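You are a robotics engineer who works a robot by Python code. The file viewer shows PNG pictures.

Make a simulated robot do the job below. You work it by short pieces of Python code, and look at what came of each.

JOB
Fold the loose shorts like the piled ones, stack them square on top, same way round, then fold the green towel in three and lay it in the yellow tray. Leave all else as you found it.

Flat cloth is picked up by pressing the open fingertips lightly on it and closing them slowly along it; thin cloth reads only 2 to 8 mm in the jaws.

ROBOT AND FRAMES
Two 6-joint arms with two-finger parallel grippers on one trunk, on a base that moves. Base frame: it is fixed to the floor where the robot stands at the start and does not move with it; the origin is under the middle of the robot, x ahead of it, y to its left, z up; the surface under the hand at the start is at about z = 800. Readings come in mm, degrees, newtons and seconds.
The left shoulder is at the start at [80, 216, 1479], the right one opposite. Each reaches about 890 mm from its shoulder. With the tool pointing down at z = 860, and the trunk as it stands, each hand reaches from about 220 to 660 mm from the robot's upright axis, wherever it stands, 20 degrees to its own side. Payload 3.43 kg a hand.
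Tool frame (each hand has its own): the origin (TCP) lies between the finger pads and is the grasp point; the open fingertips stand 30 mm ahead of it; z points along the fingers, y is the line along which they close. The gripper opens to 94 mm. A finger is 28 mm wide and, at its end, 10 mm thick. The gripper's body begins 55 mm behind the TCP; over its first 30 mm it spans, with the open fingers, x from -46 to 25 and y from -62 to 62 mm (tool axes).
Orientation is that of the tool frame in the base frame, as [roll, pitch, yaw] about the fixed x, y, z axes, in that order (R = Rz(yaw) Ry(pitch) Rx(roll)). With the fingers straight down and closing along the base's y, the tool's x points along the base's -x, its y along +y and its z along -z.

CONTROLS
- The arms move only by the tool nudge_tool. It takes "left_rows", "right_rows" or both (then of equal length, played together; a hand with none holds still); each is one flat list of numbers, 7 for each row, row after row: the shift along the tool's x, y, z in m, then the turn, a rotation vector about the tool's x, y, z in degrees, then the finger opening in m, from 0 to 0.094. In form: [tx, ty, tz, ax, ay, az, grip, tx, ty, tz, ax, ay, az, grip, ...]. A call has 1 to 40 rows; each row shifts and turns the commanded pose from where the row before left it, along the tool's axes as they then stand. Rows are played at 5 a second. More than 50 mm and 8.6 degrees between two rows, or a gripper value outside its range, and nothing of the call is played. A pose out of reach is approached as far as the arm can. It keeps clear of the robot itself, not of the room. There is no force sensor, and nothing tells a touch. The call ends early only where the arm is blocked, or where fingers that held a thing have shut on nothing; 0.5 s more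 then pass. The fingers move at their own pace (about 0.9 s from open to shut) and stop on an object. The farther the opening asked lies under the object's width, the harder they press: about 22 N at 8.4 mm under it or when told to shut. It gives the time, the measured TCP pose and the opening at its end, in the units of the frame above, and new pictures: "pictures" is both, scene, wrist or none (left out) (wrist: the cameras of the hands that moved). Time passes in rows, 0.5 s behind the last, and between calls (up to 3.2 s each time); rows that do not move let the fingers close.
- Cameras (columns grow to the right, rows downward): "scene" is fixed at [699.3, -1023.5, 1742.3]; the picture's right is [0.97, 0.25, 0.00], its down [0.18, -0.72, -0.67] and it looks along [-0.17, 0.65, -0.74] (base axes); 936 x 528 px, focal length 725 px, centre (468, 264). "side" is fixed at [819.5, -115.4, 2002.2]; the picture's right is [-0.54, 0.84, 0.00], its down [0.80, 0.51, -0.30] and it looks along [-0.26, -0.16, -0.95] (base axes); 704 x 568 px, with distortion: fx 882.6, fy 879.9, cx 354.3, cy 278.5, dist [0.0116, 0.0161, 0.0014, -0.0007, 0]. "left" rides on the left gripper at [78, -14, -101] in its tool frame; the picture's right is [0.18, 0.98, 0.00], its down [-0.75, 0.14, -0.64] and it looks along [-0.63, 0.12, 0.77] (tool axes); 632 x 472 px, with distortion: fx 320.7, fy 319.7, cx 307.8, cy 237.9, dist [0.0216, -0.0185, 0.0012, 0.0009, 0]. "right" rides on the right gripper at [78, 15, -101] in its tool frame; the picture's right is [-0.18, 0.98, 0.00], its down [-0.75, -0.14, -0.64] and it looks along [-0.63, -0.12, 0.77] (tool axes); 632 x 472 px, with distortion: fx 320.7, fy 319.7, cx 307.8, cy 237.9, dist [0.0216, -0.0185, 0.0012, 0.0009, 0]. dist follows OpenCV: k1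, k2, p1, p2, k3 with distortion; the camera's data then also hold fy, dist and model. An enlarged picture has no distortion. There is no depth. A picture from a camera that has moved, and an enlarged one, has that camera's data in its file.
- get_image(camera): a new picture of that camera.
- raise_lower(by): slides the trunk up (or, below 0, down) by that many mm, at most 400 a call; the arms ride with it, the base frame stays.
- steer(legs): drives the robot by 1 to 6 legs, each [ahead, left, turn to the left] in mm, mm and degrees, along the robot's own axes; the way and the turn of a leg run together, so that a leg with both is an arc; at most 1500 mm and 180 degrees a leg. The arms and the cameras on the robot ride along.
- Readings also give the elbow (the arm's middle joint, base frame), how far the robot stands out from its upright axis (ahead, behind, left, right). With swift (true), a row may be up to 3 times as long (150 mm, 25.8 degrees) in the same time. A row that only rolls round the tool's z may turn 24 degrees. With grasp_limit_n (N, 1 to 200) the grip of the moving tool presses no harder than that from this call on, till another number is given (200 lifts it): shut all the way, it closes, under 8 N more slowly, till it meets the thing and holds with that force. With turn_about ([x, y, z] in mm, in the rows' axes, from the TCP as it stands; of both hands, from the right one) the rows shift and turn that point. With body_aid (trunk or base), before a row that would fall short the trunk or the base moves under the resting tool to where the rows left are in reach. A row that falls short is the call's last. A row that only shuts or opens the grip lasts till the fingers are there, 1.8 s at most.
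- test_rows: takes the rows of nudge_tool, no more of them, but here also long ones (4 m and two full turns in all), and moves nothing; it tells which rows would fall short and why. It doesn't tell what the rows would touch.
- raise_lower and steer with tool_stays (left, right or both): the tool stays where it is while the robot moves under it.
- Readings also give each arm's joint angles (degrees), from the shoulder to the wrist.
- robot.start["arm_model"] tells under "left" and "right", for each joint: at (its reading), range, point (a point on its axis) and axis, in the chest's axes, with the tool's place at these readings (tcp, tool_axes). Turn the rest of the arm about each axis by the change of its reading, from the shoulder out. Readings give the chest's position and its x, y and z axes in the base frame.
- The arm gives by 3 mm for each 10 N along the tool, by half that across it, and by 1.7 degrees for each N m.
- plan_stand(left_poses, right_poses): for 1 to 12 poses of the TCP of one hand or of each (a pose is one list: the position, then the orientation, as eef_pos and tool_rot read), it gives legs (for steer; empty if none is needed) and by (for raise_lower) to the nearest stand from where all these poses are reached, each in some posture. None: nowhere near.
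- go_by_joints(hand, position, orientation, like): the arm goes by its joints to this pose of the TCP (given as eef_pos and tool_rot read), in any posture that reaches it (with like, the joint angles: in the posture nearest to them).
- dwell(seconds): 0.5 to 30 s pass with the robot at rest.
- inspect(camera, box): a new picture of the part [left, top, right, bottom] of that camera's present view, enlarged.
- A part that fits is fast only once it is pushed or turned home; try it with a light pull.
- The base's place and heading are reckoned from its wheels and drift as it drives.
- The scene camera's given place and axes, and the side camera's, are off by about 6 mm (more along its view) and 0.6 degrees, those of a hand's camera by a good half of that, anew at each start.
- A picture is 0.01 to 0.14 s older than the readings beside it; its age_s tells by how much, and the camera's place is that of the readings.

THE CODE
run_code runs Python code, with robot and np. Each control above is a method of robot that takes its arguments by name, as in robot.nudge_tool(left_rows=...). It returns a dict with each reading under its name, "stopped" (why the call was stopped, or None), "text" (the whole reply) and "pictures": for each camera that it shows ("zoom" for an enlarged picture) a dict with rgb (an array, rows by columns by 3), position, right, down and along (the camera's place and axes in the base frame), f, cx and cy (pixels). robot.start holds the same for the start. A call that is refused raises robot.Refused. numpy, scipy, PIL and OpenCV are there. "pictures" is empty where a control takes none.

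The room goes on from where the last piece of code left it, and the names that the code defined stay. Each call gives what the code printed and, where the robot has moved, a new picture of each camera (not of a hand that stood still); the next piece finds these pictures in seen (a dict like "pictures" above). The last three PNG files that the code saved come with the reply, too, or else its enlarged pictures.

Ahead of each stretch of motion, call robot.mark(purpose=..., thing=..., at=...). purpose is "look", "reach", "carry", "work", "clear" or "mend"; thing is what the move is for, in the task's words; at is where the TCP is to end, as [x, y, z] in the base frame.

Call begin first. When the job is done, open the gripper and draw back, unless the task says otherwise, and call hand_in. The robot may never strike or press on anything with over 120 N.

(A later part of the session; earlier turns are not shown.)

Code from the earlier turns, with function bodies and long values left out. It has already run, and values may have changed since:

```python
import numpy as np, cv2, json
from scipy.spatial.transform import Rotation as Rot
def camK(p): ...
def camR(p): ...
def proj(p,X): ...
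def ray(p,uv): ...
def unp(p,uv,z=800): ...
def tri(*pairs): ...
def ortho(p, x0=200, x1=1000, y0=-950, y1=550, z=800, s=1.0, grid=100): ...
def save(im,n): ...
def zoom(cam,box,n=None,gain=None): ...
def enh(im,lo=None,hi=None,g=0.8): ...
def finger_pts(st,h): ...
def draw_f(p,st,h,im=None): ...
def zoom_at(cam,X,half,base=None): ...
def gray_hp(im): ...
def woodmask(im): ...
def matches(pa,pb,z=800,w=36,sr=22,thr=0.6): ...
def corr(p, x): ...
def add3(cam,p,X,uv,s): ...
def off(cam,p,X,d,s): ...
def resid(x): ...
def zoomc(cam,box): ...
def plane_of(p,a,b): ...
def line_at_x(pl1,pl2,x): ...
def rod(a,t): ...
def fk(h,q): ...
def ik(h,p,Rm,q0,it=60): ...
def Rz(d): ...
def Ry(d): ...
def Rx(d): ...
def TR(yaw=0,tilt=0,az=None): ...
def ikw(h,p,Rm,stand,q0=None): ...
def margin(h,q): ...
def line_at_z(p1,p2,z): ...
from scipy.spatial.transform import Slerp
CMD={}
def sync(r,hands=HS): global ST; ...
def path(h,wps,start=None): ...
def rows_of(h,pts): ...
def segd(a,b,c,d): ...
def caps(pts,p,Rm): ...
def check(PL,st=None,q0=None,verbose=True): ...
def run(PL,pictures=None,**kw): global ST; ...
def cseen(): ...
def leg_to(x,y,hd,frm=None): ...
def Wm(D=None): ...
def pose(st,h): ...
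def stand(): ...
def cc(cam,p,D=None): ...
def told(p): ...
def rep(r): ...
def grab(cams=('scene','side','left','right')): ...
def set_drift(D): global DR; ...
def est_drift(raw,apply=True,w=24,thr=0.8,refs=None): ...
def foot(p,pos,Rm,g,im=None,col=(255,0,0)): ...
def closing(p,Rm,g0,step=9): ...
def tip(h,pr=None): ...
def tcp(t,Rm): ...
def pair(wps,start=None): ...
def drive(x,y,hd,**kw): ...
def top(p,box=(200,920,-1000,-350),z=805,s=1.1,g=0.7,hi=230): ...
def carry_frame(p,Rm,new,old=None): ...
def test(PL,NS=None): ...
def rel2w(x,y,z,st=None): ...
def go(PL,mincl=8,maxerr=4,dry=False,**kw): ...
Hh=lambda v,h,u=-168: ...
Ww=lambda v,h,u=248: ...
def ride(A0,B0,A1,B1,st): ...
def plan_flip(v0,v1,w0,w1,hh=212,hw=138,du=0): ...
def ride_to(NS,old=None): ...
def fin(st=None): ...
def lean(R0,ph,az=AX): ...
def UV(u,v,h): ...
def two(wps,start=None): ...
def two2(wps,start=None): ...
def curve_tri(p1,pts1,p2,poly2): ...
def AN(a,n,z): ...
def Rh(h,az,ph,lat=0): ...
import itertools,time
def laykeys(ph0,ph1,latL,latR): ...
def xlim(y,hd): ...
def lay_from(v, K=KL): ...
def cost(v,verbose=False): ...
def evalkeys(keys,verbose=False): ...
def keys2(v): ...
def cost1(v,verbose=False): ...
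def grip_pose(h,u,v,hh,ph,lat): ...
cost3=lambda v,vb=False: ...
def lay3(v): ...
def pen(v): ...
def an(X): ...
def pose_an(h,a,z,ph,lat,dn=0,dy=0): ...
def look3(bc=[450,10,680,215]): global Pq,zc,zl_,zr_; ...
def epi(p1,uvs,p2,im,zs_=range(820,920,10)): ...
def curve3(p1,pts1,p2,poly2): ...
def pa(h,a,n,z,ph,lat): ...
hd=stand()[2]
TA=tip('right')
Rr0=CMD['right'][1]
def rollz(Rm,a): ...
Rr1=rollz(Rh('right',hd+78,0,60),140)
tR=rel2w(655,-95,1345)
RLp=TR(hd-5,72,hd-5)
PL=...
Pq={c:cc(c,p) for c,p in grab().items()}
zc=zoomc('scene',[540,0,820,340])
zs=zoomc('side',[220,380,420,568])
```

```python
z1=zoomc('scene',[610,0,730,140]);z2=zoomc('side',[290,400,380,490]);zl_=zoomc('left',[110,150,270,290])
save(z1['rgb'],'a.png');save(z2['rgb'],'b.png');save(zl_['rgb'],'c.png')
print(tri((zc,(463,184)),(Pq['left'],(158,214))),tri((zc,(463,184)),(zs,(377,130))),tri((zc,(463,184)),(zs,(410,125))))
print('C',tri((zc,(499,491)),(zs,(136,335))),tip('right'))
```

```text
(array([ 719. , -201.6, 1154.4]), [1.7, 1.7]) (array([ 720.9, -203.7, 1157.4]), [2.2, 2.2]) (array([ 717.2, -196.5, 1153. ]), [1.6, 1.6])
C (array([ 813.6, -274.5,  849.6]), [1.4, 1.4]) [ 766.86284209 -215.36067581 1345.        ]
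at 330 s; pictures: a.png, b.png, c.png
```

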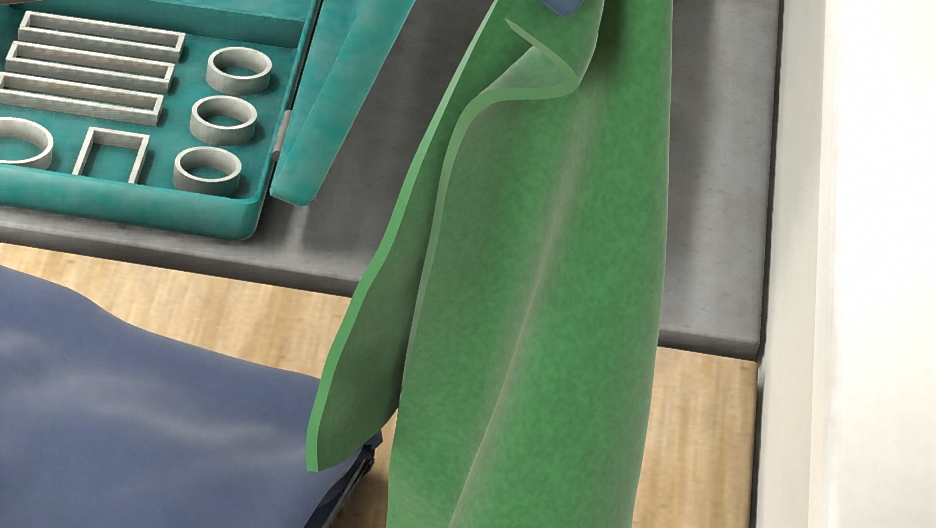

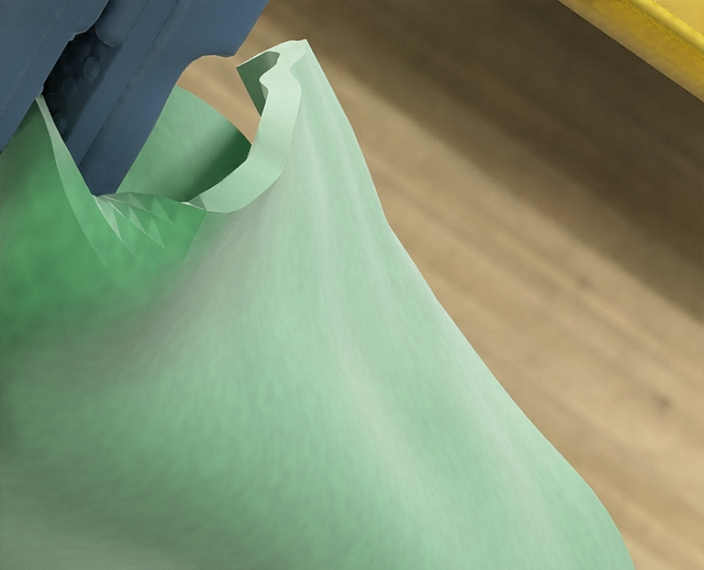

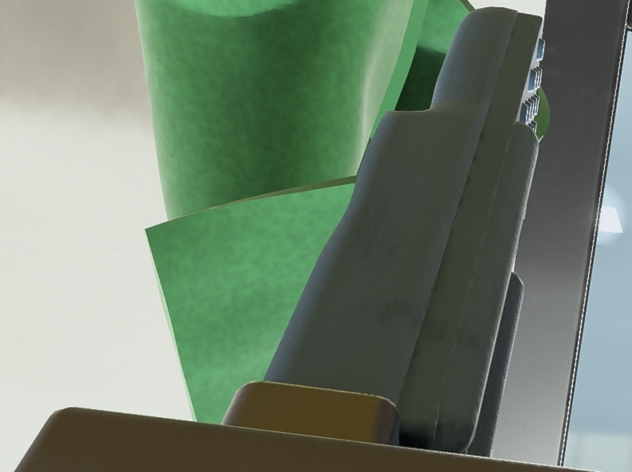

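```python
XB,e=tri((z1,(313,470)),(zl_,(147,230)),(z2,(239,67)));print(XB,e)
EL=curve3(zl_,[(147,230),(195,213),(240,199),(300,186),(355,178)],z1,[(313,470),(335,461),(355,449),(385,425),(400,405),(430,370),(470,330)])
ES=curve3(zl_,[(147,230),(160,285),(176,350),(193,418)],z1,[(313,470),(313,430),(322,385),(345,322),(385,250),(410,180)])
ES2=curve3(z1,[(313,430),(322,385),(345,322),(385,250),(410,180)],z2,[(239,67),(260,53),(290,44),(297,50),(280,70),(285,100)])
d=EL[-1]-EL[0];print(np.degrees(np.arctan2(d[1],d[0])),d)
```

```text
[ 718.  -218.8 1158.7] [1.3, 0.7, 1.3]
(147, 230) (array([ 717.8, -218.1, 1158.8]), [0.0, 0.0])
(195, 213) (array([ 722.1, -206.9, 1153.7]), [0.0, 0.0])
(240, 199) (array([ 726.4, -196.1, 1149.5]), [0.0, 0.0])
(300, 186) (array([ 732.4, -181.2, 1145.4]), [0.0, 0.0])
(355, 178) (array([ 738.4, -166.9, 1142.8]), [0.0, 0.0])
(147, 230) (array([ 716.6, -217.7, 1158.3]), [0.0, 0.0])
(160, 285) (array([ 714.1, -213.7, 1173.1]), [0.1, 0.1])
(176, 350) (array([ 714.8, -209.8, 1193. ]), [0.2, 0.2])
(193, 418) (array([ 719.3, -206.3, 1217.3]), [0.2, 0.2])
(313, 430) (array([ 714.1, -213.6, 1171.3]), [0.0, 0.0])
(322, 385) (array([ 715.1, -211.3, 1188.1]), [0.9, 0.9])
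(345, 322) (array([ 718.3, -208.4, 1212.1]), [0.7, 0.7])
(385, 250) (array([ 725.6, -207.7, 1240.7]), [0.0, 0.0])
(410, 180) (array([ 729. , -205. , 1265.3]), [0.0, 0.0])
68.08291951430901 [ 20.6  51.2 -16. ]
at 330 s; pictures: none, as the robot has not moved
```

```python
TA=tip('right');Rr1=CMD['right'][1]
def Rdir(az,el,roll=0):
    "fingers toward azimuth az, elevation el; closing horizontal; camera beneath"
    return TR(az,90+el,az)@Rz(roll)
out=[];s=stand()
for dy,yaw,roll,mis,el in itertools.product((0,60,120),(0,-15,-30),(0,25,50),(10,25),(-16,-35)):
    tR=TA+Rz(s[2])@np.array([0,dy,0.]);Rn=Rz(yaw)@Rr1@Rz(roll);th=yaw-0.7*roll
    Bp=tR+Rz(th)@(XB-TA);az=68+th-mis;Rl_=Rdir(az,el)
    tl=Bp+[0,0,16]+Rl_[:,2]*28
    P={'left':[(tcp(tl,Rl_),Rl_,0)],'right':[(tcp(tR,Rn),Rn,0)]}
    res,cl,q=check(P,verbose=False)
    out.append((dy,yaw,roll,mis,el,round(az),round(cl[0]),round(max(r_['err'] for r_ in res.values()),1),round(min(r_['mar'] for r_ in res.values())),q['left'].round().tolist(),q['right'].round().tolist()))
for o in sorted([o for o in out if o[7]<2 and o[6]>10],key=lambda o:-o[6])[:25]: print(o)
```

```text
(120, -30, 50, 25, -16, -22, 58, np.float64(0.1), 7, [-6.0, 14.0, 0.0, 115.0, 29.0, -60.0, -23.0], [-42.0, 59.0, 0.0, 80.0, -65.0, -108.0, 54.0])
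(60, -30, 50, 25, -16, -22, 48, np.float64(0.0), 7, [-14.0, 15.0, 0.0, 113.0, 20.0, -57.0, -16.0], [-37.0, 54.0, 0.0, 90.0, -63.0, -108.0, 46.0])
(120, -15, 50, 25, -16, -7, 36, np.float64(0.0), 11, [-15.0, 11.0, 0.0, 120.0, 3.0, -56.0, -2.0], [-40.0, 53.0, 0.0, 94.0, -55.0, -104.0, 41.0])
(120, -30, 50, 10, -16, -7, 34, np.float64(0.1), 7, [-13.0, 12.0, 0.0, 118.0, 4.0, -56.0, -3.0], [-42.0, 59.0, 0.0, 80.0, -65.0, -108.0, 54.0])
(0, -30, 50, 25, -16, -22, 28, np.float64(0.1), 7, [-22.0, 18.0, 0.0, 109.0, 11.0, -54.0, -9.0], [-31.0, 51.0, 0.0, 99.0, -61.0, -108.0, 40.0])
(120, -30, 25, 25, -16, -4, 20, np.float64(0.1), 7, [-16.0, 10.0, 0.0, 120.0, -2.0, -56.0, 2.0], [-42.0, 59.0, 0.0, 80.0, -65.0, -108.0, 29.0])
(60, -15, 50, 25, -16, -7, 14, np.float64(0.0), 10, [-23.0, 13.0, 0.0, 116.0, -7.0, -55.0, 6.0], [-35.0, 50.0, 0.0, 103.0, -52.0, -105.0, 35.0])
(60, -30, 50, 10, -16, -7, 11, np.float64(0.0), 7, [-22.0, 14.0, 0.0, 114.0, -6.0, -55.0, 5.0], [-37.0, 54.0, 0.0, 90.0, -63.0, -108.0, 46.0])
at 330 s; pictures: none, as the robot has not moved
```

```python
out=[]
for dy,yaw,roll,mis,el in itertools.product((0,60,110),(0,-12,-25),(0,25,45),(10,25),(10,28)):
    tR=TA+Rz(s[2])@np.array([0,dy,0.]);Rn=Rz(yaw)@Rr1@Rz(roll);th=yaw-0.7*roll
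    Bp=tR+Rz(th)@(XB-TA);az=68+th-mis;Rl_=Rdir(az,el)
    tl=Bp+[0,0,8]+Rl_[:,2]*32
    P={'left':[(tcp(tl,Rl_),Rl_,0)],'right':[(tcp(tR,Rn),Rn,0)]}
    res,cl,q=check(P,verbose=False)
    out.append((dy,yaw,roll,mis,el,round(az),round(cl[0]),round(float(max(r_['err'] for r_ in res.values())),1),round(min(r_['mar'] for r_ in res.values())),q['left'].round().tolist(),q['right'].round().tolist()))
for o in sorted([o for o in out if o[7]<2 and o[6]>20],key=lambda o:o[0]/4-o[1]+0.6*o[2]+0.5*o[3])[:25]: print(o)
```

```text
(0, -25, 0, 25, 28, 18, 26, 0.0, 8, [-41.0, 19.0, 0.0, 77.0, -121.0, -51.0, 105.0], [-30.0, 50.0, 0.0, 103.0, -57.0, -107.0, -14.0])
(0, 0, 45, 25, 28, 12, 28, 0.2, 10, [-39.0, 16.0, 0.0, 81.0, -124.0, -43.0, 111.0], [-23.0, 44.0, 0.0, 118.0, -31.0, -105.0, 15.0])
(0, -12, 25, 25, 28, 14, 24, 0.0, 10, [-40.0, 17.0, 0.0, 80.0, -123.0, -46.0, 109.0], [-28.0, 46.0, 0.0, 112.0, -45.0, -105.0, 2.0])
(60, -12, 0, 25, 28, 31, 24, 0.2, 11, [-40.0, 19.0, 0.0, 78.0, -118.0, -61.0, 98.0], [-34.0, 49.0, 0.0, 105.0, -49.0, -104.0, -17.0])
(110, 0, 0, 25, 28, 43, 25, 0.0, 13, [-38.0, 20.0, 0.0, 76.0, -118.0, -71.0, 94.0], [-36.0, 48.0, 0.0, 106.0, -41.0, -102.0, -21.0])
(60, 0, 25, 25, 28, 26, 26, 0.2, 11, [-38.0, 16.0, 0.0, 82.0, -119.0, -55.0, 101.0], [-31.0, 46.0, 0.0, 112.0, -37.0, -104.0, -0.0])
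(0, -12, 45, 10, 28, 14, 28, 0.0, 10, [-38.0, 18.0, 0.0, 79.0, -123.0, -46.0, 109.0], [-28.0, 46.0, 0.0, 112.0, -45.0, -105.0, 22.0])
(110, -12, 0, 10, 28, 46, 35, 0.0, 12, [-37.0, 21.0, 0.0, 75.0, -118.0, -73.0, 93.0], [-39.0, 51.0, 0.0, 98.0, -52.0, -103.0, -12.0])
(0, -25, 25, 10, 28, 16, 32, 0.2, 8, [-39.0, 18.0, 0.0, 79.0, -122.0, -47.0, 108.0], [-30.0, 50.0, 0.0, 103.0, -57.0, -107.0, 11.0])
(60, -25, 0, 10, 28, 33, 40, 0.2, 8, [-39.0, 19.0, 0.0, 77.0, -118.0, -62.0, 98.0], [-36.0, 53.0, 0.0, 95.0, -60.0, -107.0, -8.0])
(60, 0, 45, 10, 28, 26, 30, 0.2, 11, [-37.0, 16.0, 0.0, 82.0, -119.0, -54.0, 101.0], [-31.0, 46.0, 0.0, 112.0, -37.0, -104.0, 20.0])
(60, -12, 25, 10, 28, 28, 32, 0.2, 11, [-37.0, 17.0, 0.0, 80.0, -119.0, -57.0, 100.0], [-34.0, 49.0, 0.0, 105.0, -49.0, -104.0, 8.0])
(110, 0, 25, 10, 28, 40, 32, 0.2, 13, [-36.0, 18.0, 0.0, 79.0, -118.0, -66.0, 95.0], [-36.0, 48.0, 0.0, 106.0, -41.0, -102.0, 4.0])
(0, -12, 45, 25, 28, 0, 50, 0.3, 10, [-33.0, 13.0, 0.0, 85.0, -135.0, -29.0, 127.0], [-28.0, 46.0, 0.0, 112.0, -45.0, -105.0, 22.0])
(110, -12, 0, 25, 28, 31, 47, 0.2, 12, [-35.0, 13.0, 0.0, 85.0, -118.0, -56.0, 99.0], [-39.0, 51.0, 0.0, 98.0, -52.0, -103.0, -12.0])
(0, -25, 25, 25, 28, 0, 50, 0.2, 8, [-34.0, 14.0, 0.0, 85.0, -133.0, -30.0, 125.0], [-30.0, 50.0, 0.0, 103.0, -57.0, -107.0, 11.0])
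(60, -25, 0, 25, 28, 18, 51, 0.2, 8, [-35.0, 13.0, 0.0, 86.0, -121.0, -45.0, 106.0], [-36.0, 53.0, 0.0, 95.0, -60.0, -107.0, -8.0])
(60, 0, 45, 25, 28, 12, 50, 0.1, 11, [-32.0, 11.0, 0.0, 89.0, -125.0, -37.0, 113.0], [-31.0, 46.0, 0.0, 112.0, -37.0, -104.0, 20.0])
(60, -12, 25, 25, 28, 14, 47, 0.0, 11, [-33.0, 11.0, 0.0, 88.0, -123.0, -39.0, 111.0], [-34.0, 49.0, 0.0, 105.0, -49.0, -104.0, 8.0])
(110, 0, 25, 25, 28, 26, 46, 0.2, 13, [-33.0, 11.0, 0.0, 88.0, -119.0, -49.0, 102.0], [-36.0, 48.0, 0.0, 106.0, -41.0, -102.0, 4.0])
(0, -25, 45, 10, 28, 2, 54, 0.2, 8, [-33.0, 14.0, 0.0, 84.0, -134.0, -30.0, 126.0], [-30.0, 50.0, 0.0, 103.0, -57.0, -107.0, 31.0])
(110, -25, 0, 10, 10, 33, 21, 0.0, 8, [-36.0, 13.0, 0.0, 96.0, -90.0, -58.0, 73.0], [-41.0, 56.0, 0.0, 87.0, -62.0, -107.0, -2.0])
(110, -25, 0, 10, 28, 33, 66, 0.2, 8, [-34.0, 14.0, 0.0, 84.0, -118.0, -57.0, 99.0], [-41.0, 56.0, 0.0, 87.0, -62.0, -107.0, -2.0])
(60, -12, 45, 10, 28, 14, 51, 0.0, 11, [-32.0, 12.0, 0.0, 87.0, -124.0, -39.0, 111.0], [-34.0, 49.0, 0.0, 105.0, -49.0, -104.0, 28.0])
(110, 0, 45, 10, 28, 26, 51, 0.2, 13, [-31.0, 11.0, 0.0, 88.0, -119.0, -49.0, 103.0], [-36.0, 48.0, 0.0, 106.0, -41.0, -102.0, 24.0])
at 330 s; pictures: none, as the robot has not moved
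```

```python
tR=TA+Rz(s[2])@np.array([0,70,0.]);Rn=Rz(-22)@Rr1@Rz(14);th=-32
Bp=tR+Rz(th)@(XB-TA);Rl_=Rdir(21,20);tl=Bp+[0,0,10]-Rl_[:,2]*85
print(Bp,tl)
PL={'right':path('right',[(12,tcp(tR,Rn),Rn,0)]),'left':path('left',[(16,tcp(tl,Rl_),Rl_,50)])}
r=go(PL)
```

```text
[ 711.65983515 -123.41027078 1158.7       ] [ 637.09115094 -152.03450679 1139.62828782]
left {'err': 0.2, 'mar': 14.1, 'low': 985.1, 'dq': 6.5, 'step': 10.1, 'rot': 3.8, 'at': 14.0, 'ext': 98.8} [-48.0, 1.0, 0.0, 99.0, -108.0, -58.0, 91.0]
right {'err': 0.2, 'mar': 9.0, 'low': 1115.9, 'dq': 4.4, 'step': 9.8, 'rot': 3.9, 'at': 1.0, 'ext': 96.0} [-37.0, 52.0, 0.0, 96.0, -58.0, -106.0, 5.0]
arm-arm clearance 6 at row 7
NOT RUN
at 330 s; pictures: scene, side
```

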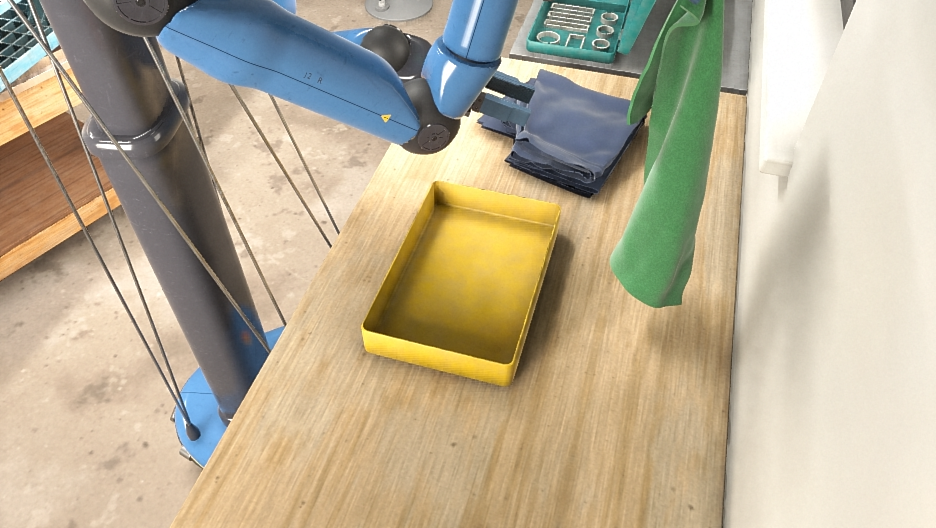

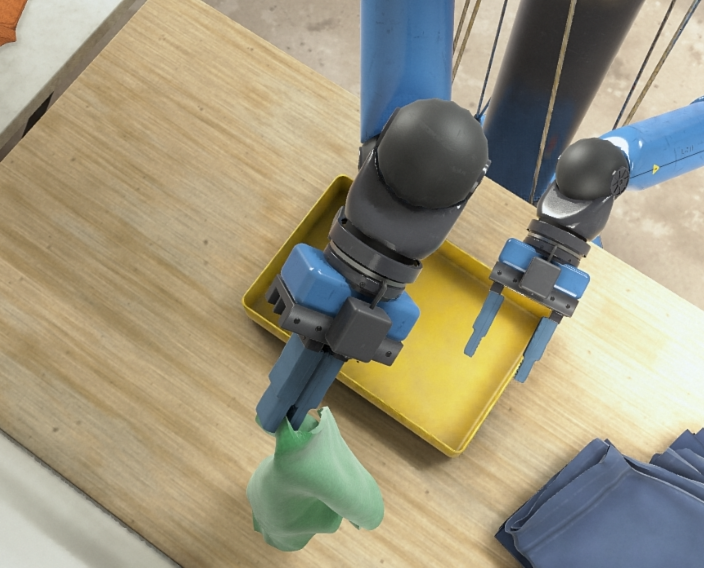

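```python
Pq={c:cc(c,p) for c,p in grab().items()}
def zat(cam,X,w):
    u,v=proj(Pq[cam],[X])[0];H,W=Pq[cam]['rgb'].shape[:2];h=w*H/W
    u=np.clip(u,w/2,W-w/2);v=np.clip(v,h/2,H-h/2)
    return zoomc(cam,[int(u-w/2),int(v-h/2),int(u+w/2),int(v+h/2)])
z1=zat('scene',Bp+[0,0,30],220);z2=zat('side',Bp,130);zl_=zat('left',Bp,300)
save(z1['rgb'],'a.png');save(z2['rgb'],'b.png');save(enh(zl_['rgb'],0,200),'c.png')
```

```text
at 330 s; pictures: a.png, b.png, c.png
```

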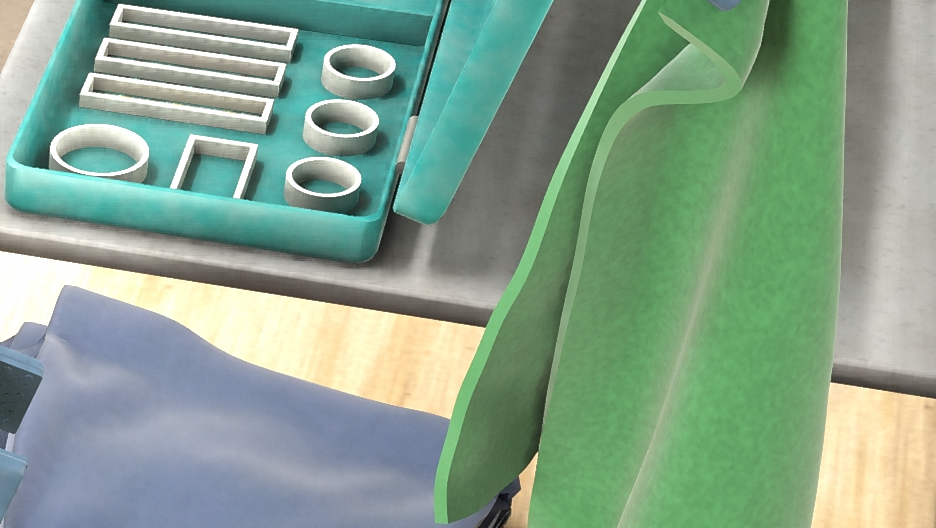

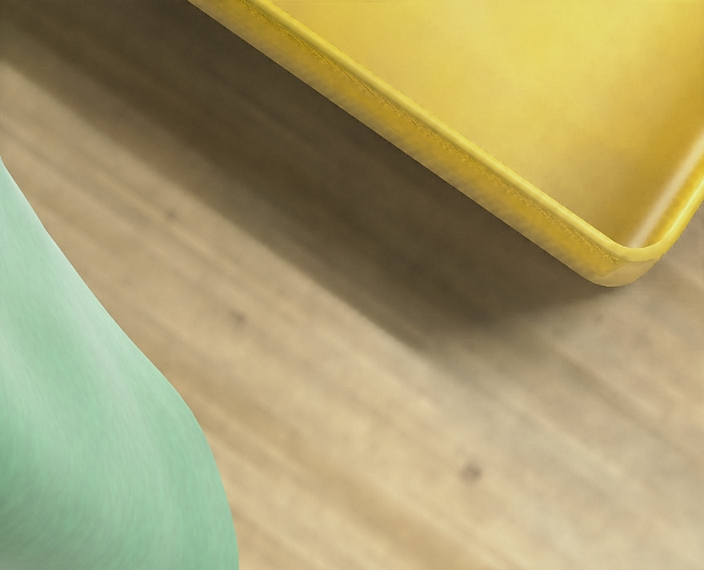

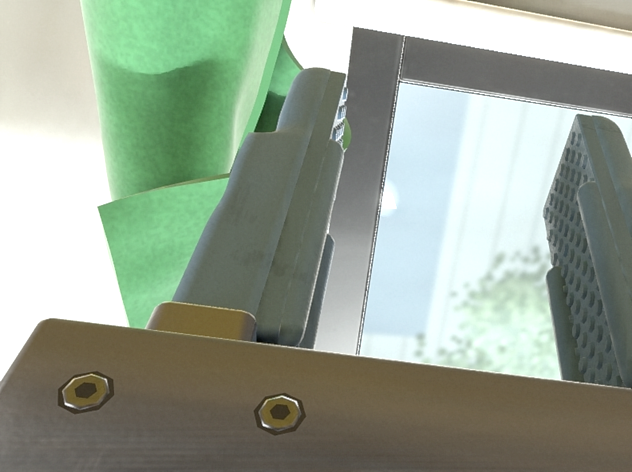

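```python
Rm_=Rdir(8,8);tm=tip('left')*0.6+tl*0.4+[-5,10,-15]
PL={'right':path('right',[(3,None,None,0),(16,tcp(tR,Rn),Rn,0)]),'left':path('left',[(6,tcp(tm,Rm_),Rm_,50),(16,tcp(tl,Rl_),Rl_,50)])}
r=go(PL,mincl=18)
```

```text
left {'err': 0.2, 'mar': 14.7, 'low': 985.1, 'dq': 12.9, 'step': 11.9, 'rot': 5.9, 'at': 13.0, 'ext': 98.8} [-48.0, 1.0, 0.0, 99.0, -108.0, -58.0, 91.0]
right {'err': 0.1, 'mar': 9.0, 'low': 1115.6, 'dq': 4.0, 'step': 9.1, 'rot': 3.6, 'at': 4.0, 'ext': 96.0} [-37.0, 52.0, 0.0, 96.0, -58.0, -106.0, 5.0]
arm-arm clearance 32 at row 11
t 334.0 stopped None stand [ 105.4 -233.5    9.8 1404.2]
  left [ 610.6 -164.9 1129.7] [0.0, 70.2, 22.7] gap 49.0 q [-48.4, 0.9, 0.0, 98.9, -107.2, -58.0, 90.5] err [-0.2 -2.7  0.3]
  right [ 731.5 -138.4 1360.1] [-143.0, 51.1, -158.3] gap 4.8 q [-36.6, 52.2, 0.0, 96.4, -58.3, -106.2, 4.9] err [ 0.3 -2.6  0.1]
at 334 s; pictures: scene, right, left, side
```

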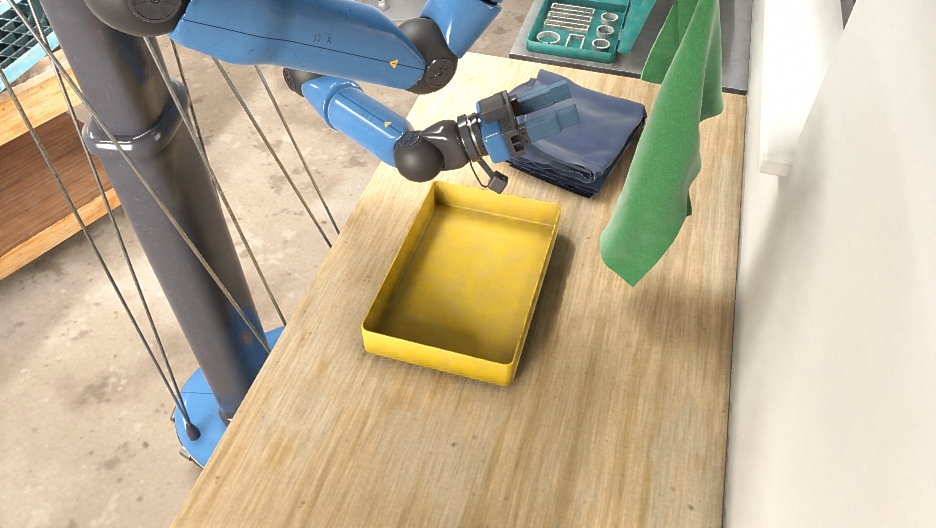

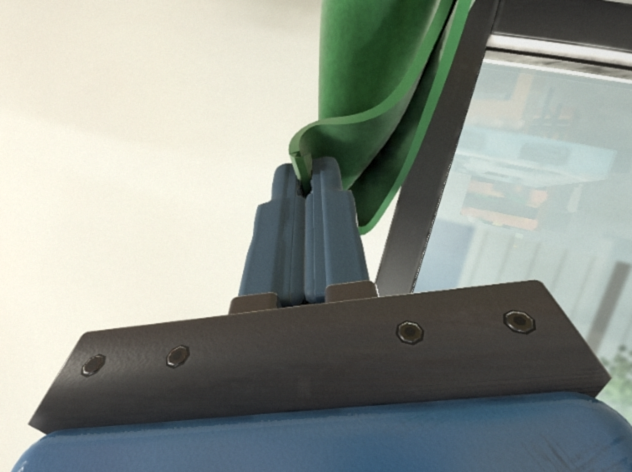

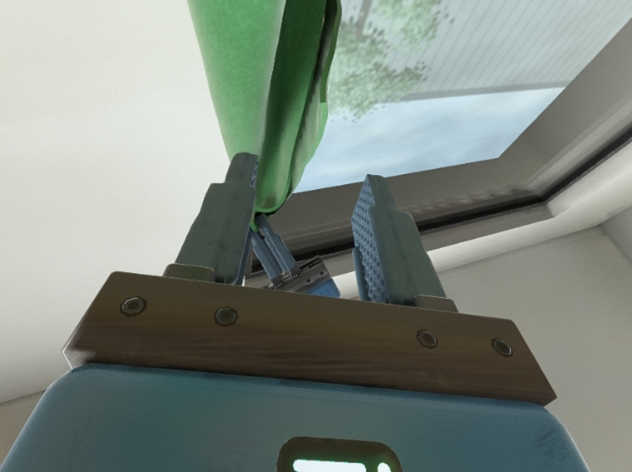

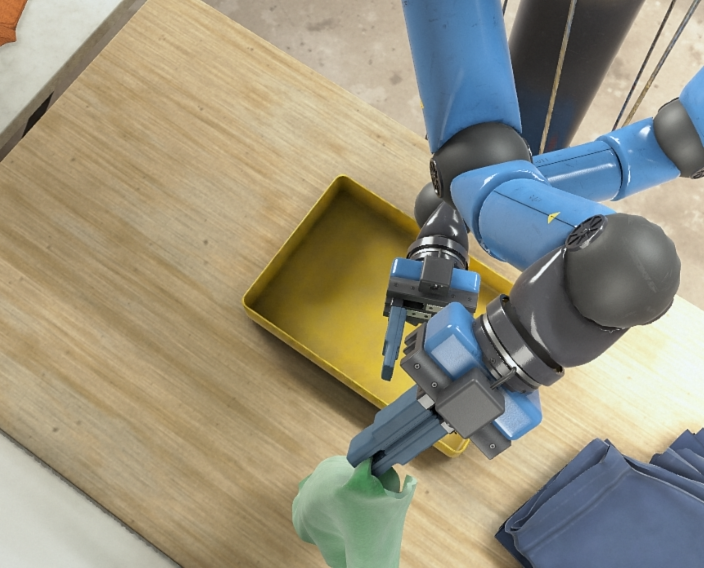

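```python
Pq={c:cc(c,p) for c,p in grab().items()}
z1=zat('scene',Bp+[10,0,30],240);z2=zat('side',Bp+[30,0,0],140);zl_=zoomc('left',[180,0,440,200])
save(z1['rgb'],'a.png');save(z2['rgb'],'b.png');save(enh(zl_['rgb'],0,170),'c.png')
```

```text
at 335 s; pictures: a.png, b.png, c.png
```

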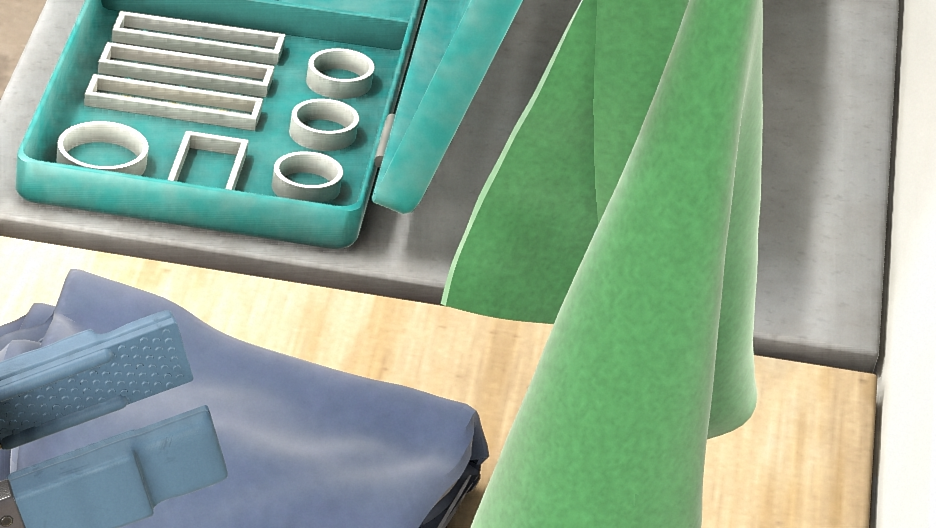

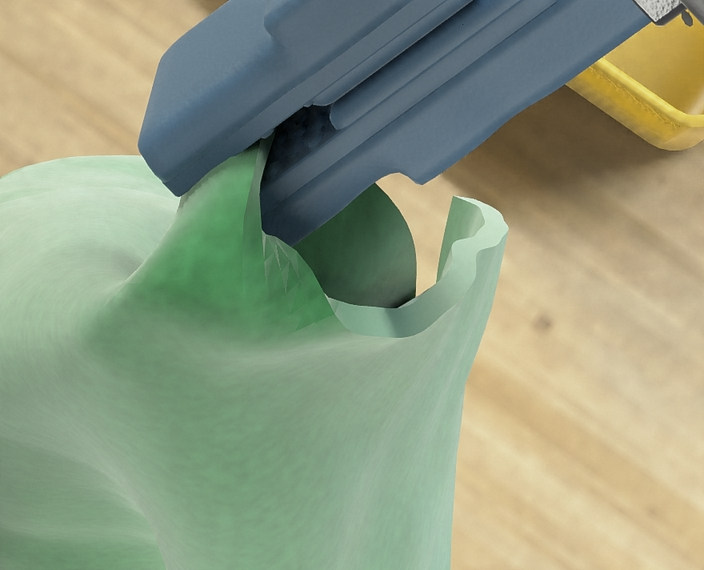

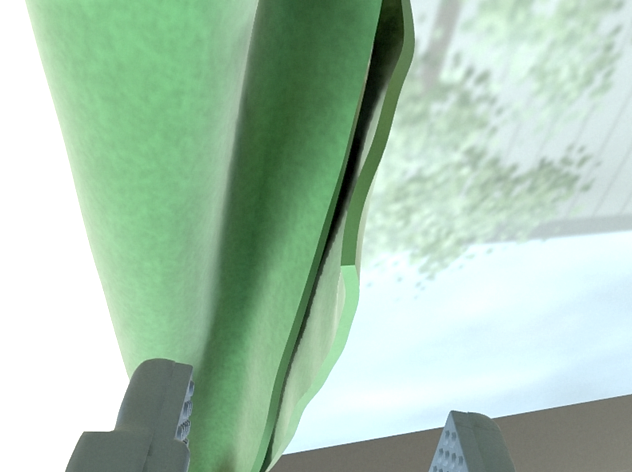

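```python
XB,e=tri((z1,(443,304)),(zl_,(348,266)),(z2,(458,198)));print(XB,e)
print('long');EL=curve3(z1,[(470,312),(500,318),(530,322),(552,323)],zl_,[(348,266),(352,225),(365,180),(385,120),(403,60),(408,20)])
print('short');ES=curve3(z1,[(455,265),(472,215),(500,160),(535,95)],zl_,[(348,266),(352,300),(345,345),(325,390),(305,425),(285,460)])
print('inner edge');EI=curve3(z1,[(595,20),(594,100),(596,170),(598,215)],zl_,[(380,0),(365,90),(345,180),(320,260),(290,345),(270,410),(260,465)])
print(tip('left'))
```

```text
[ 716.  -115.  1163.1] [0.8, 0.8, 1.4]
long
(470, 312) (array([ 725.2, -111.4, 1158.9]), [0.1, 0.1])
(500, 318) (array([ 736.4, -105.2, 1153.9]), [0.0, 0.0])
(530, 322) (array([ 747.5,  -98.5, 1149.7]), [0.0, 0.0])
(552, 323) (array([ 755.5,  -93.8, 1147.6]), [0.1, 0.1])
short
(455, 265) (array([ 716.8, -110. , 1176.1]), [0.0, 0.0])
(472, 215) (array([ 719.3, -106.5, 1194.5]), [0.0, 0.0])
(500, 160) (array([ 725.1, -103.6, 1215.1]), [0.1, 0.1])
(535, 95) (array([ 732.2, -102.1, 1240.1]), [0.0, 0.0])
inner edge
(595, 20) (array([ 745.5, -116.5, 1276.6]), [0.1, 0.1])
(594, 100) (array([ 751.1, -112.6, 1246.7]), [0.1, 0.1])
(596, 170) (array([ 757.5, -105.9, 1217.4]), [0.0, 0.0])
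(598, 215) (array([ 762.1, -101. , 1197.5]), [0.0, 0.0])
[ 637.09115094 -152.03450679 1139.62828782]
at 335 s; pictures: none, as the robot has not moved
```

```python
un=lambda v:np.array(v,float)/np.linalg.norm(v)
sB=un(EL[-1]-XB);wB=un(ES[1]-XB);nB=un(np.cross(sB,wB));wB=np.cross(nB,sB)
f=np.cos(np.radians(38))*sB+np.sin(np.radians(38))*wB
y=nB*np.sign(nB@CMD['left'][1][:,1]);RB=np.c_[np.cross(y,f),y,f]
tB=XB+30*sB+27*wB+np.array([0,2.5,0])
print(sB.round(2),wB.round(2),f.round(2),tB.round())
PL={'left':path('left',[(5,tcp(tB-f*62,RB),RB,40),(10,tcp(tB,RB),RB,36)])}
PL['left']+=[(tcp(tB,RB),RB,g) for g in(24,12,0,0)]
r=go(PL)
if r:
    Pq={c:cc(c,p) for c,p in grab().items()}
    z1=zat('scene',tB,240);zl_=zoomc('left',[180,40,440,240])
    save(z1['rgb'],'a.png');save(enh(zl_['rgb'],0,170),'c.png')
```

```text
[ 0.83  0.45 -0.33] [0.2  0.31 0.93] [0.78 0.54 0.31] [ 746.  -91. 1178.]
left {'err': 0.2, 'mar': 48.5, 'low': 988.4, 'dq': 3.6, 'step': 18.5, 'rot': 4.3, 'at': 8.0, 'ext': 84.2} [-37.0, 18.0, 0.0, 84.0, -104.0, -60.0, 96.0]
right {'err': 0.0, 'mar': 9.0, 'low': 1156.8, 'dq': 0.0, 'step': 0.0, 'rot': 0.0, 'at': 0.0, 'ext': 96.0} [-37.0, 52.0, 0.0, 96.0, -58.0, -106.0, 5.0]
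arm-arm clearance 23 at row 8
t 343.4 stopped None stand [ 105.4 -233.5    9.8 1404.2]
  left [ 722.7 -110.4 1169.4] [-28.4, 69.2, 6.9] gap 7.1 q [-37.1, 18.5, 0.0, 84.1, -104.0, -60.1, 96.0] err [-0.3 -3.4  0.5]
  right [ 730.9 -138.7 1360.6] [-143.0, 51.1, -158.2] gap 4.8 q [-36.6, 52.2, 0.0, 96.5, -58.3, -106.3, 4.8] err [-0.4 -2.9  0.6]
at 343 s; pictures: scene, left, side, a.png, c.png
```

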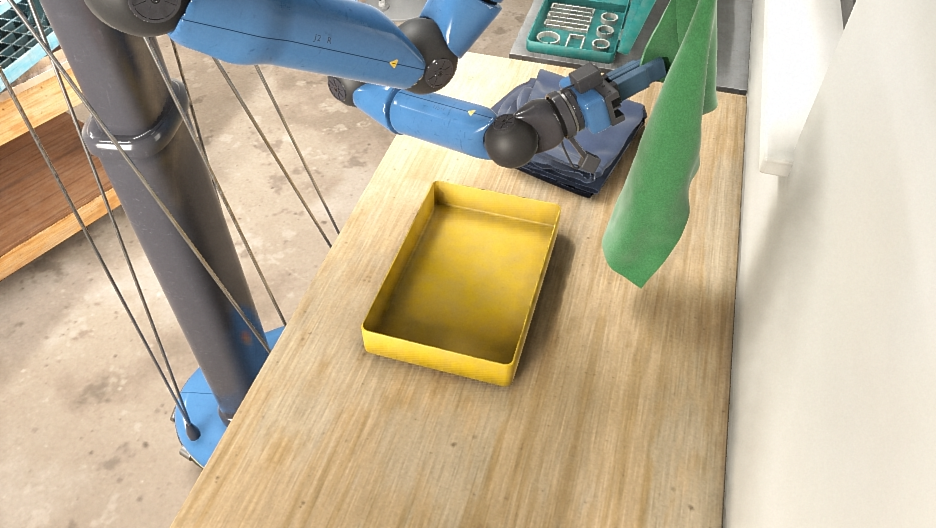

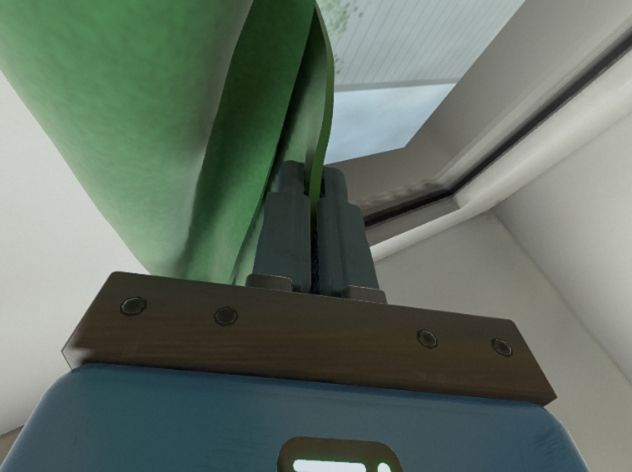

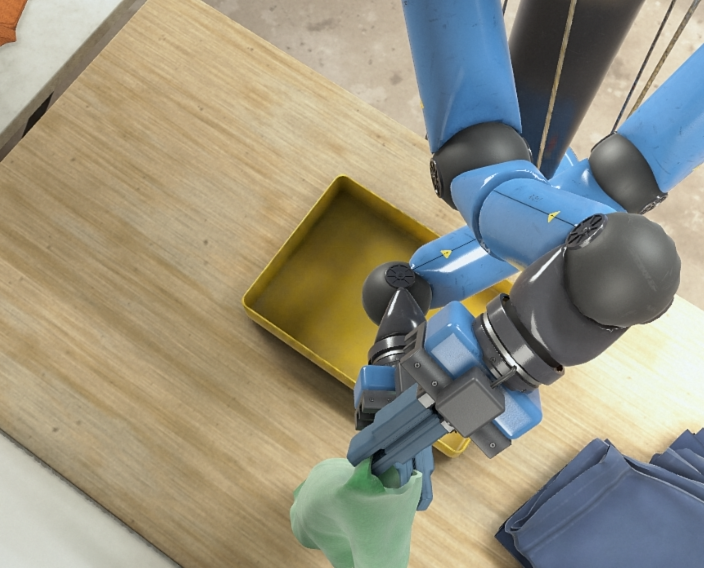

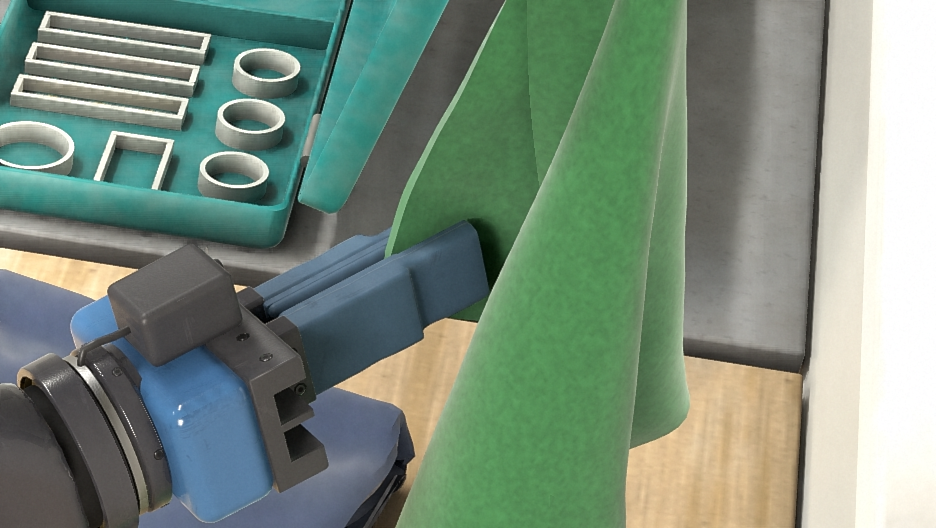

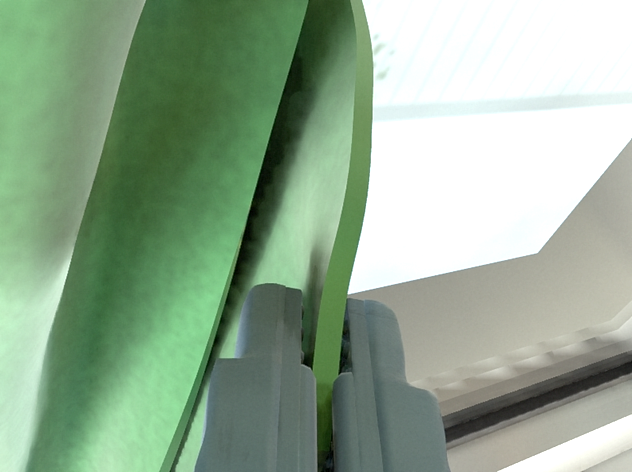

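```python
robot.mark(purpose='work',thing='green towel: spread it between the hands',at=told(rel2w(640,125,1362)))
PB_=RB.T@np.c_[sB,wB,np.cross(sB,wB)]   # patch axes in the left tool's frame
def RLt(az,ph,inpl=0):
    "left hand so that its patch hangs with s leaning ph toward az, edge to the right; inpl turns the fingers toward s"
    sv=Rz(az)@np.array([np.sin(np.radians(ph)),0,-np.cos(np.radians(ph))]);wv=Rz(az)@np.array([0,-1.,0]);nn=np.cross(sv,wv)
    return Rot.from_rotvec(-np.radians(inpl)*nn).as_matrix()@np.c_[sv,wv,nn]@PB_.T
hd=stand()[2]
RL1=RLt(hd,68,8);RR1=Rh('right',hd,68,0)
print(RL1[:,2].round(2),RL1[:,0].round(2))
sl=Slerp([0,1],Rot.from_matrix([CMD['left'][1],RL1]));sr=Slerp([0,1],Rot.from_matrix([CMD['right'][1],RR1]))
tl1,tr1=rel2w(665,110,1350),rel2w(665,-110,1350)
tlm=np.array([742,-40,1215.]);trm=tip('right')*0.6+tr1*0.4
Rlm=Rz(-12)@sl(0.33).as_matrix();Rrm=sr(0.42).as_matrix()
PL={'left':path('left',[(9,tcp(tlm,Rlm),Rlm,0),(22,tcp(tl1,RL1),RL1,0)]),'right':path('right',[(9,tcp(trm,Rrm),Rrm,0),(22,tcp(tr1,RR1),RR1,0)])}
print([round(np.linalg.norm(tip('left',a[:2])-tip('right',b[:2]))) for a,b in zip(PL['left'],PL['right'])])
go(PL,dry=True,mincl=15)
```

```text
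[ 0.88 -0.36 -0.32] [ 0.31  0.93 -0.19]
[176, 176, 177, 179, 181, 185, 188, 191, 193, 194, 194, 194, 194, 195, 197, 200, 204, 208, 213, 216, 219, 220]
left {'err': 0.2, 'mar': 23.2, 'low': 991.4, 'dq': 56.5, 'step': 16.7, 'rot': 7.0, 'at': 6.0, 'ext': 85.0} [2.0, 38.0, 0.0, 122.0, 32.0, -92.0, -90.0]
right {'err': 0.2, 'mar': 9.3, 'low': 1088.7, 'dq': 5.6, 'step': 6.3, 'rot': 5.2, 'at': 19.0, 'ext': 96.4} [-16.0, 39.0, 0.0, 125.0, -15.0, -96.0, -85.0]
arm-arm clearance 24 at row 0
dry ok
at 343 s; pictures: scene, side
```

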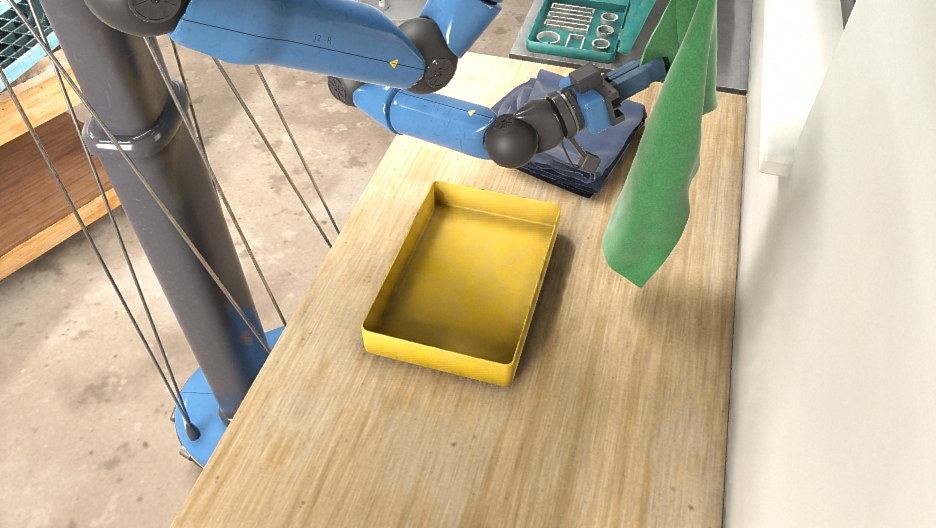

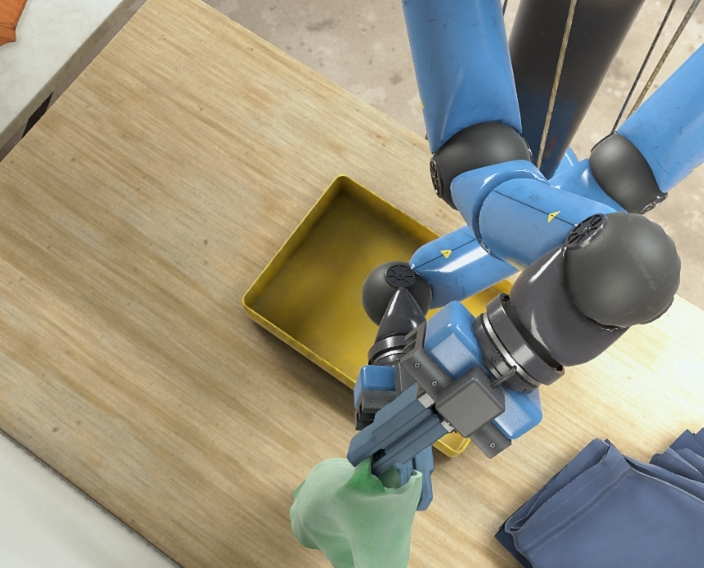

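```python
bestp=None
for dyaw,dp,fr,tm in itertools.product((-5,5,15),(10,20,30),(0.3,0.45),([738,-55,1205.],[735,-35,1230.])):
    Rlm=Rz(dyaw)@Rz(hd)@Ry(dp)@Rz(-hd)@sl(fr).as_matrix()
    P_={'left':path('left',[(10,tcp(tm,Rlm),Rlm,0),(22,tcp(tl1,RL1),RL1,0)]),'right':path('right',[(9,tcp(trm,Rrm),Rrm,0),(22,tcp(tr1,RR1),RR1,0)])}
    res,cl,q=check(P_,verbose=False);L_=res['left']
    if L_['err']<1 and cl[0]>18 and L_['rot']<8.4:
        print(dyaw,dp,fr,tm,round(L_['dq']),round(L_['rot'],1),round(cl[0]))
        if bestp is None or L_['dq']+dp*0.1<bestp[0]: bestp=(L_['dq']+dp*0.1,P_)
```

```text
-5 10 0.45 [738, -55, 1205.0] 26 7.2 21
-5 10 0.45 [735, -35, 1230.0] 28 7.2 20
at 343 s; pictures: none, as the robot has not moved
```

```python
bestp=None
for dyaw,dp,fr,tm in itertools.product((-10,-3),(8,14,20),(0.42,0.52),([736,-45,1200.],[732,-25,1215.])):
    Rlm=Rz(dyaw)@Rz(hd)@Ry(dp)@Rz(-hd)@sl(fr).as_matrix()
    P_={'left':path('left',[(13,tcp(tm,Rlm),Rlm,0),(25,tcp(tl1,RL1),RL1,0)]),'right':path('right',[(9,tcp(trm,Rrm),Rrm,0),(23,tcp(tr1,RR1),RR1,0),(25,None,None,0)])}
    res,cl,q=check(P_,verbose=False);L_=res['left'];dm=max(np.linalg.norm(tip('left',a[:2])-tip('right',b[:2])) for a,b in zip(P_['left'],P_['right']))
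    if L_['err']<1 and cl[0]>18 and L_['rot']<8.4 and dm<222:
        print(dyaw,dp,fr,tm,round(L_['dq']),round(L_['rot'],1),round(cl[0]),round(dm))
        if bestp is None or L_['dq']+dp*0.1<bestp[0]: bestp=(L_['dq']+dp*0.1,P_)
r=go(bestp[1],mincl=15)
```

```text
-10 8 0.42 [736, -45, 1200.0] 28 6.3 21 220
-10 8 0.42 [732, -25, 1215.0] 29 6.3 21 222
-10 8 0.52 [736, -45, 1200.0] 36 6.5 22 220
-10 8 0.52 [732, -25, 1215.0] 35 6.5 23 222
-10 14 0.42 [736, -45, 1200.0] 23 6.2 20 220
-10 14 0.42 [732, -25, 1215.0] 24 6.2 20 222
-10 14 0.52 [736, -45, 1200.0] 29 6.8 21 220
-10 14 0.52 [732, -25, 1215.0] 31 6.8 22 222
-10 20 0.42 [732, -25, 1215.0] 22 6.1 19 221
-10 20 0.52 [736, -45, 1200.0] 26 7.1 20 220
-10 20 0.52 [732, -25, 1215.0] 26 7.1 20 221
-3 8 0.42 [736, -45, 1200.0] 19 6.6 19 220
-3 8 0.42 [732, -25, 1215.0] 21 6.6 20 222
-3 8 0.52 [736, -45, 1200.0] 25 6.1 21 220
-3 8 0.52 [732, -25, 1215.0] 27 6.1 21 222
-3 14 0.42 [732, -25, 1215.0] 18 6.6 18 222
-3 14 0.52 [736, -45, 1200.0] 22 6.4 19 220
-3 14 0.52 [732, -25, 1215.0] 23 6.4 20 222
-3 20 0.52 [732, -25, 1215.0] 22 6.7 19 221
left {'err': 0.2, 'mar': 21.2, 'low': 991.5, 'dq': 18.3, 'step': 17.1, 'rot': 6.6, 'at': 23.0, 'ext': 84.8} [2.0, 38.0, 0.0, 122.0, 32.0, -92.0, -90.0]
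right {'err': 0.2, 'mar': 9.3, 'low': 1088.8, 'dq': 5.6, 'step': 5.8, 'rot': 5.2, 'at': 19.0, 'ext': 96.4} [-16.0, 39.0, 0.0, 125.0, -15.0, -96.0, -85.0]
arm-arm clearance 18 at row 3
t 348.9 stopped None stand [ 105.4 -233.5    9.8 1404.2]
  left [ 716.1   -4.2 1360.7] [109.5, 10.8, 73.7] gap 7.1 q [1.2, 38.2, 0.0, 121.8, 31.0, -92.1, -89.3] err [ 0.6 -3.2  1. ]
  right [ 751.9 -236.3 1361.4] [-112.0, 0.3, -78.2] gap 4.8 q [-15.5, 38.6, 0.0, 125.0, -14.3, -96.0, -85.4] err [-0.  -3.1  0.2]
at 349 s; pictures: scene, right, left, side
```

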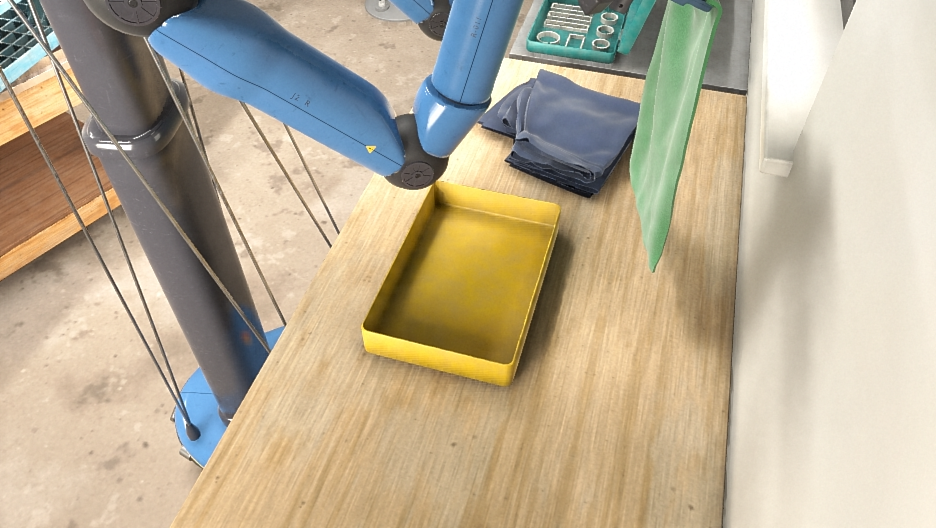

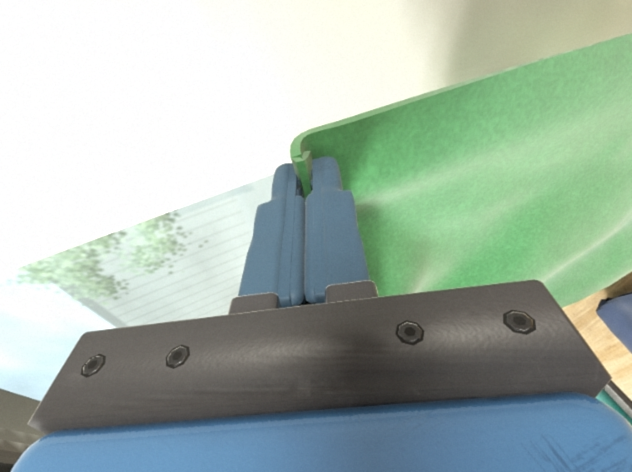

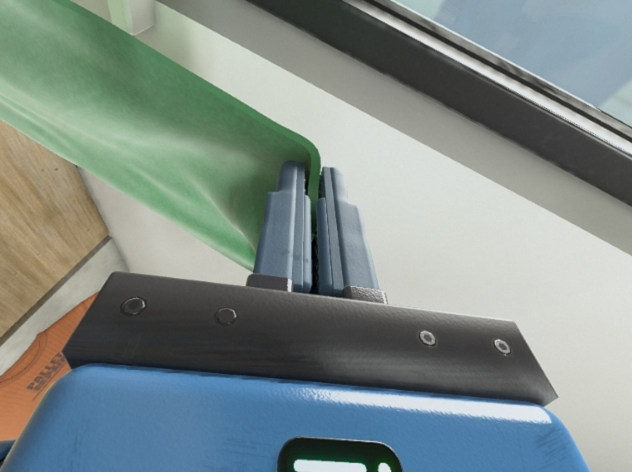

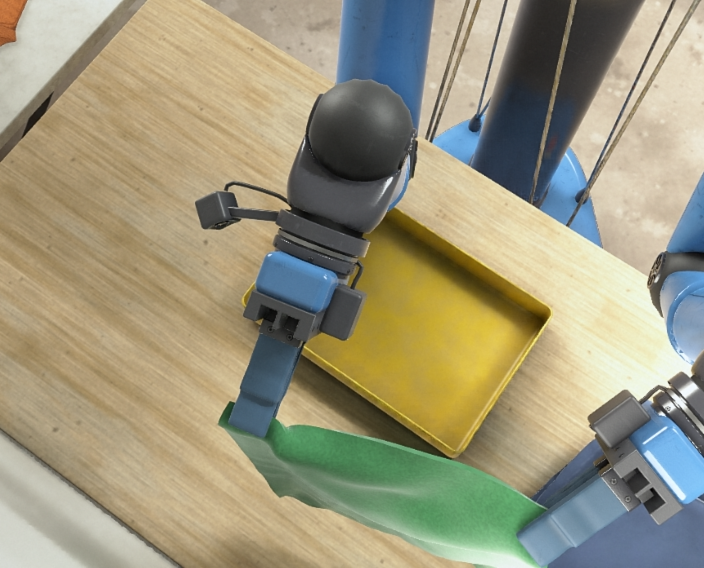

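```python
Pq={c:cc(c,p) for c,p in grab().items()}
zc=zoomc('scene',[540,0,800,300]);zs=zoomc('side',[200,380,580,568])
save(zc['rgb'],'a.png');save(zs['rgb'],'b.png');save(np.hstack([Pq['left']['rgb'],Pq['right']['rgb']]),'c.png')
print(tip('left'),tip('right'))
```

```text
[ 741.8420014   -11.66337507 1350.        ] [ 779.37526669 -228.43803687 1350.        ]
at 351 s; pictures: a.png, b.png, c.png
```

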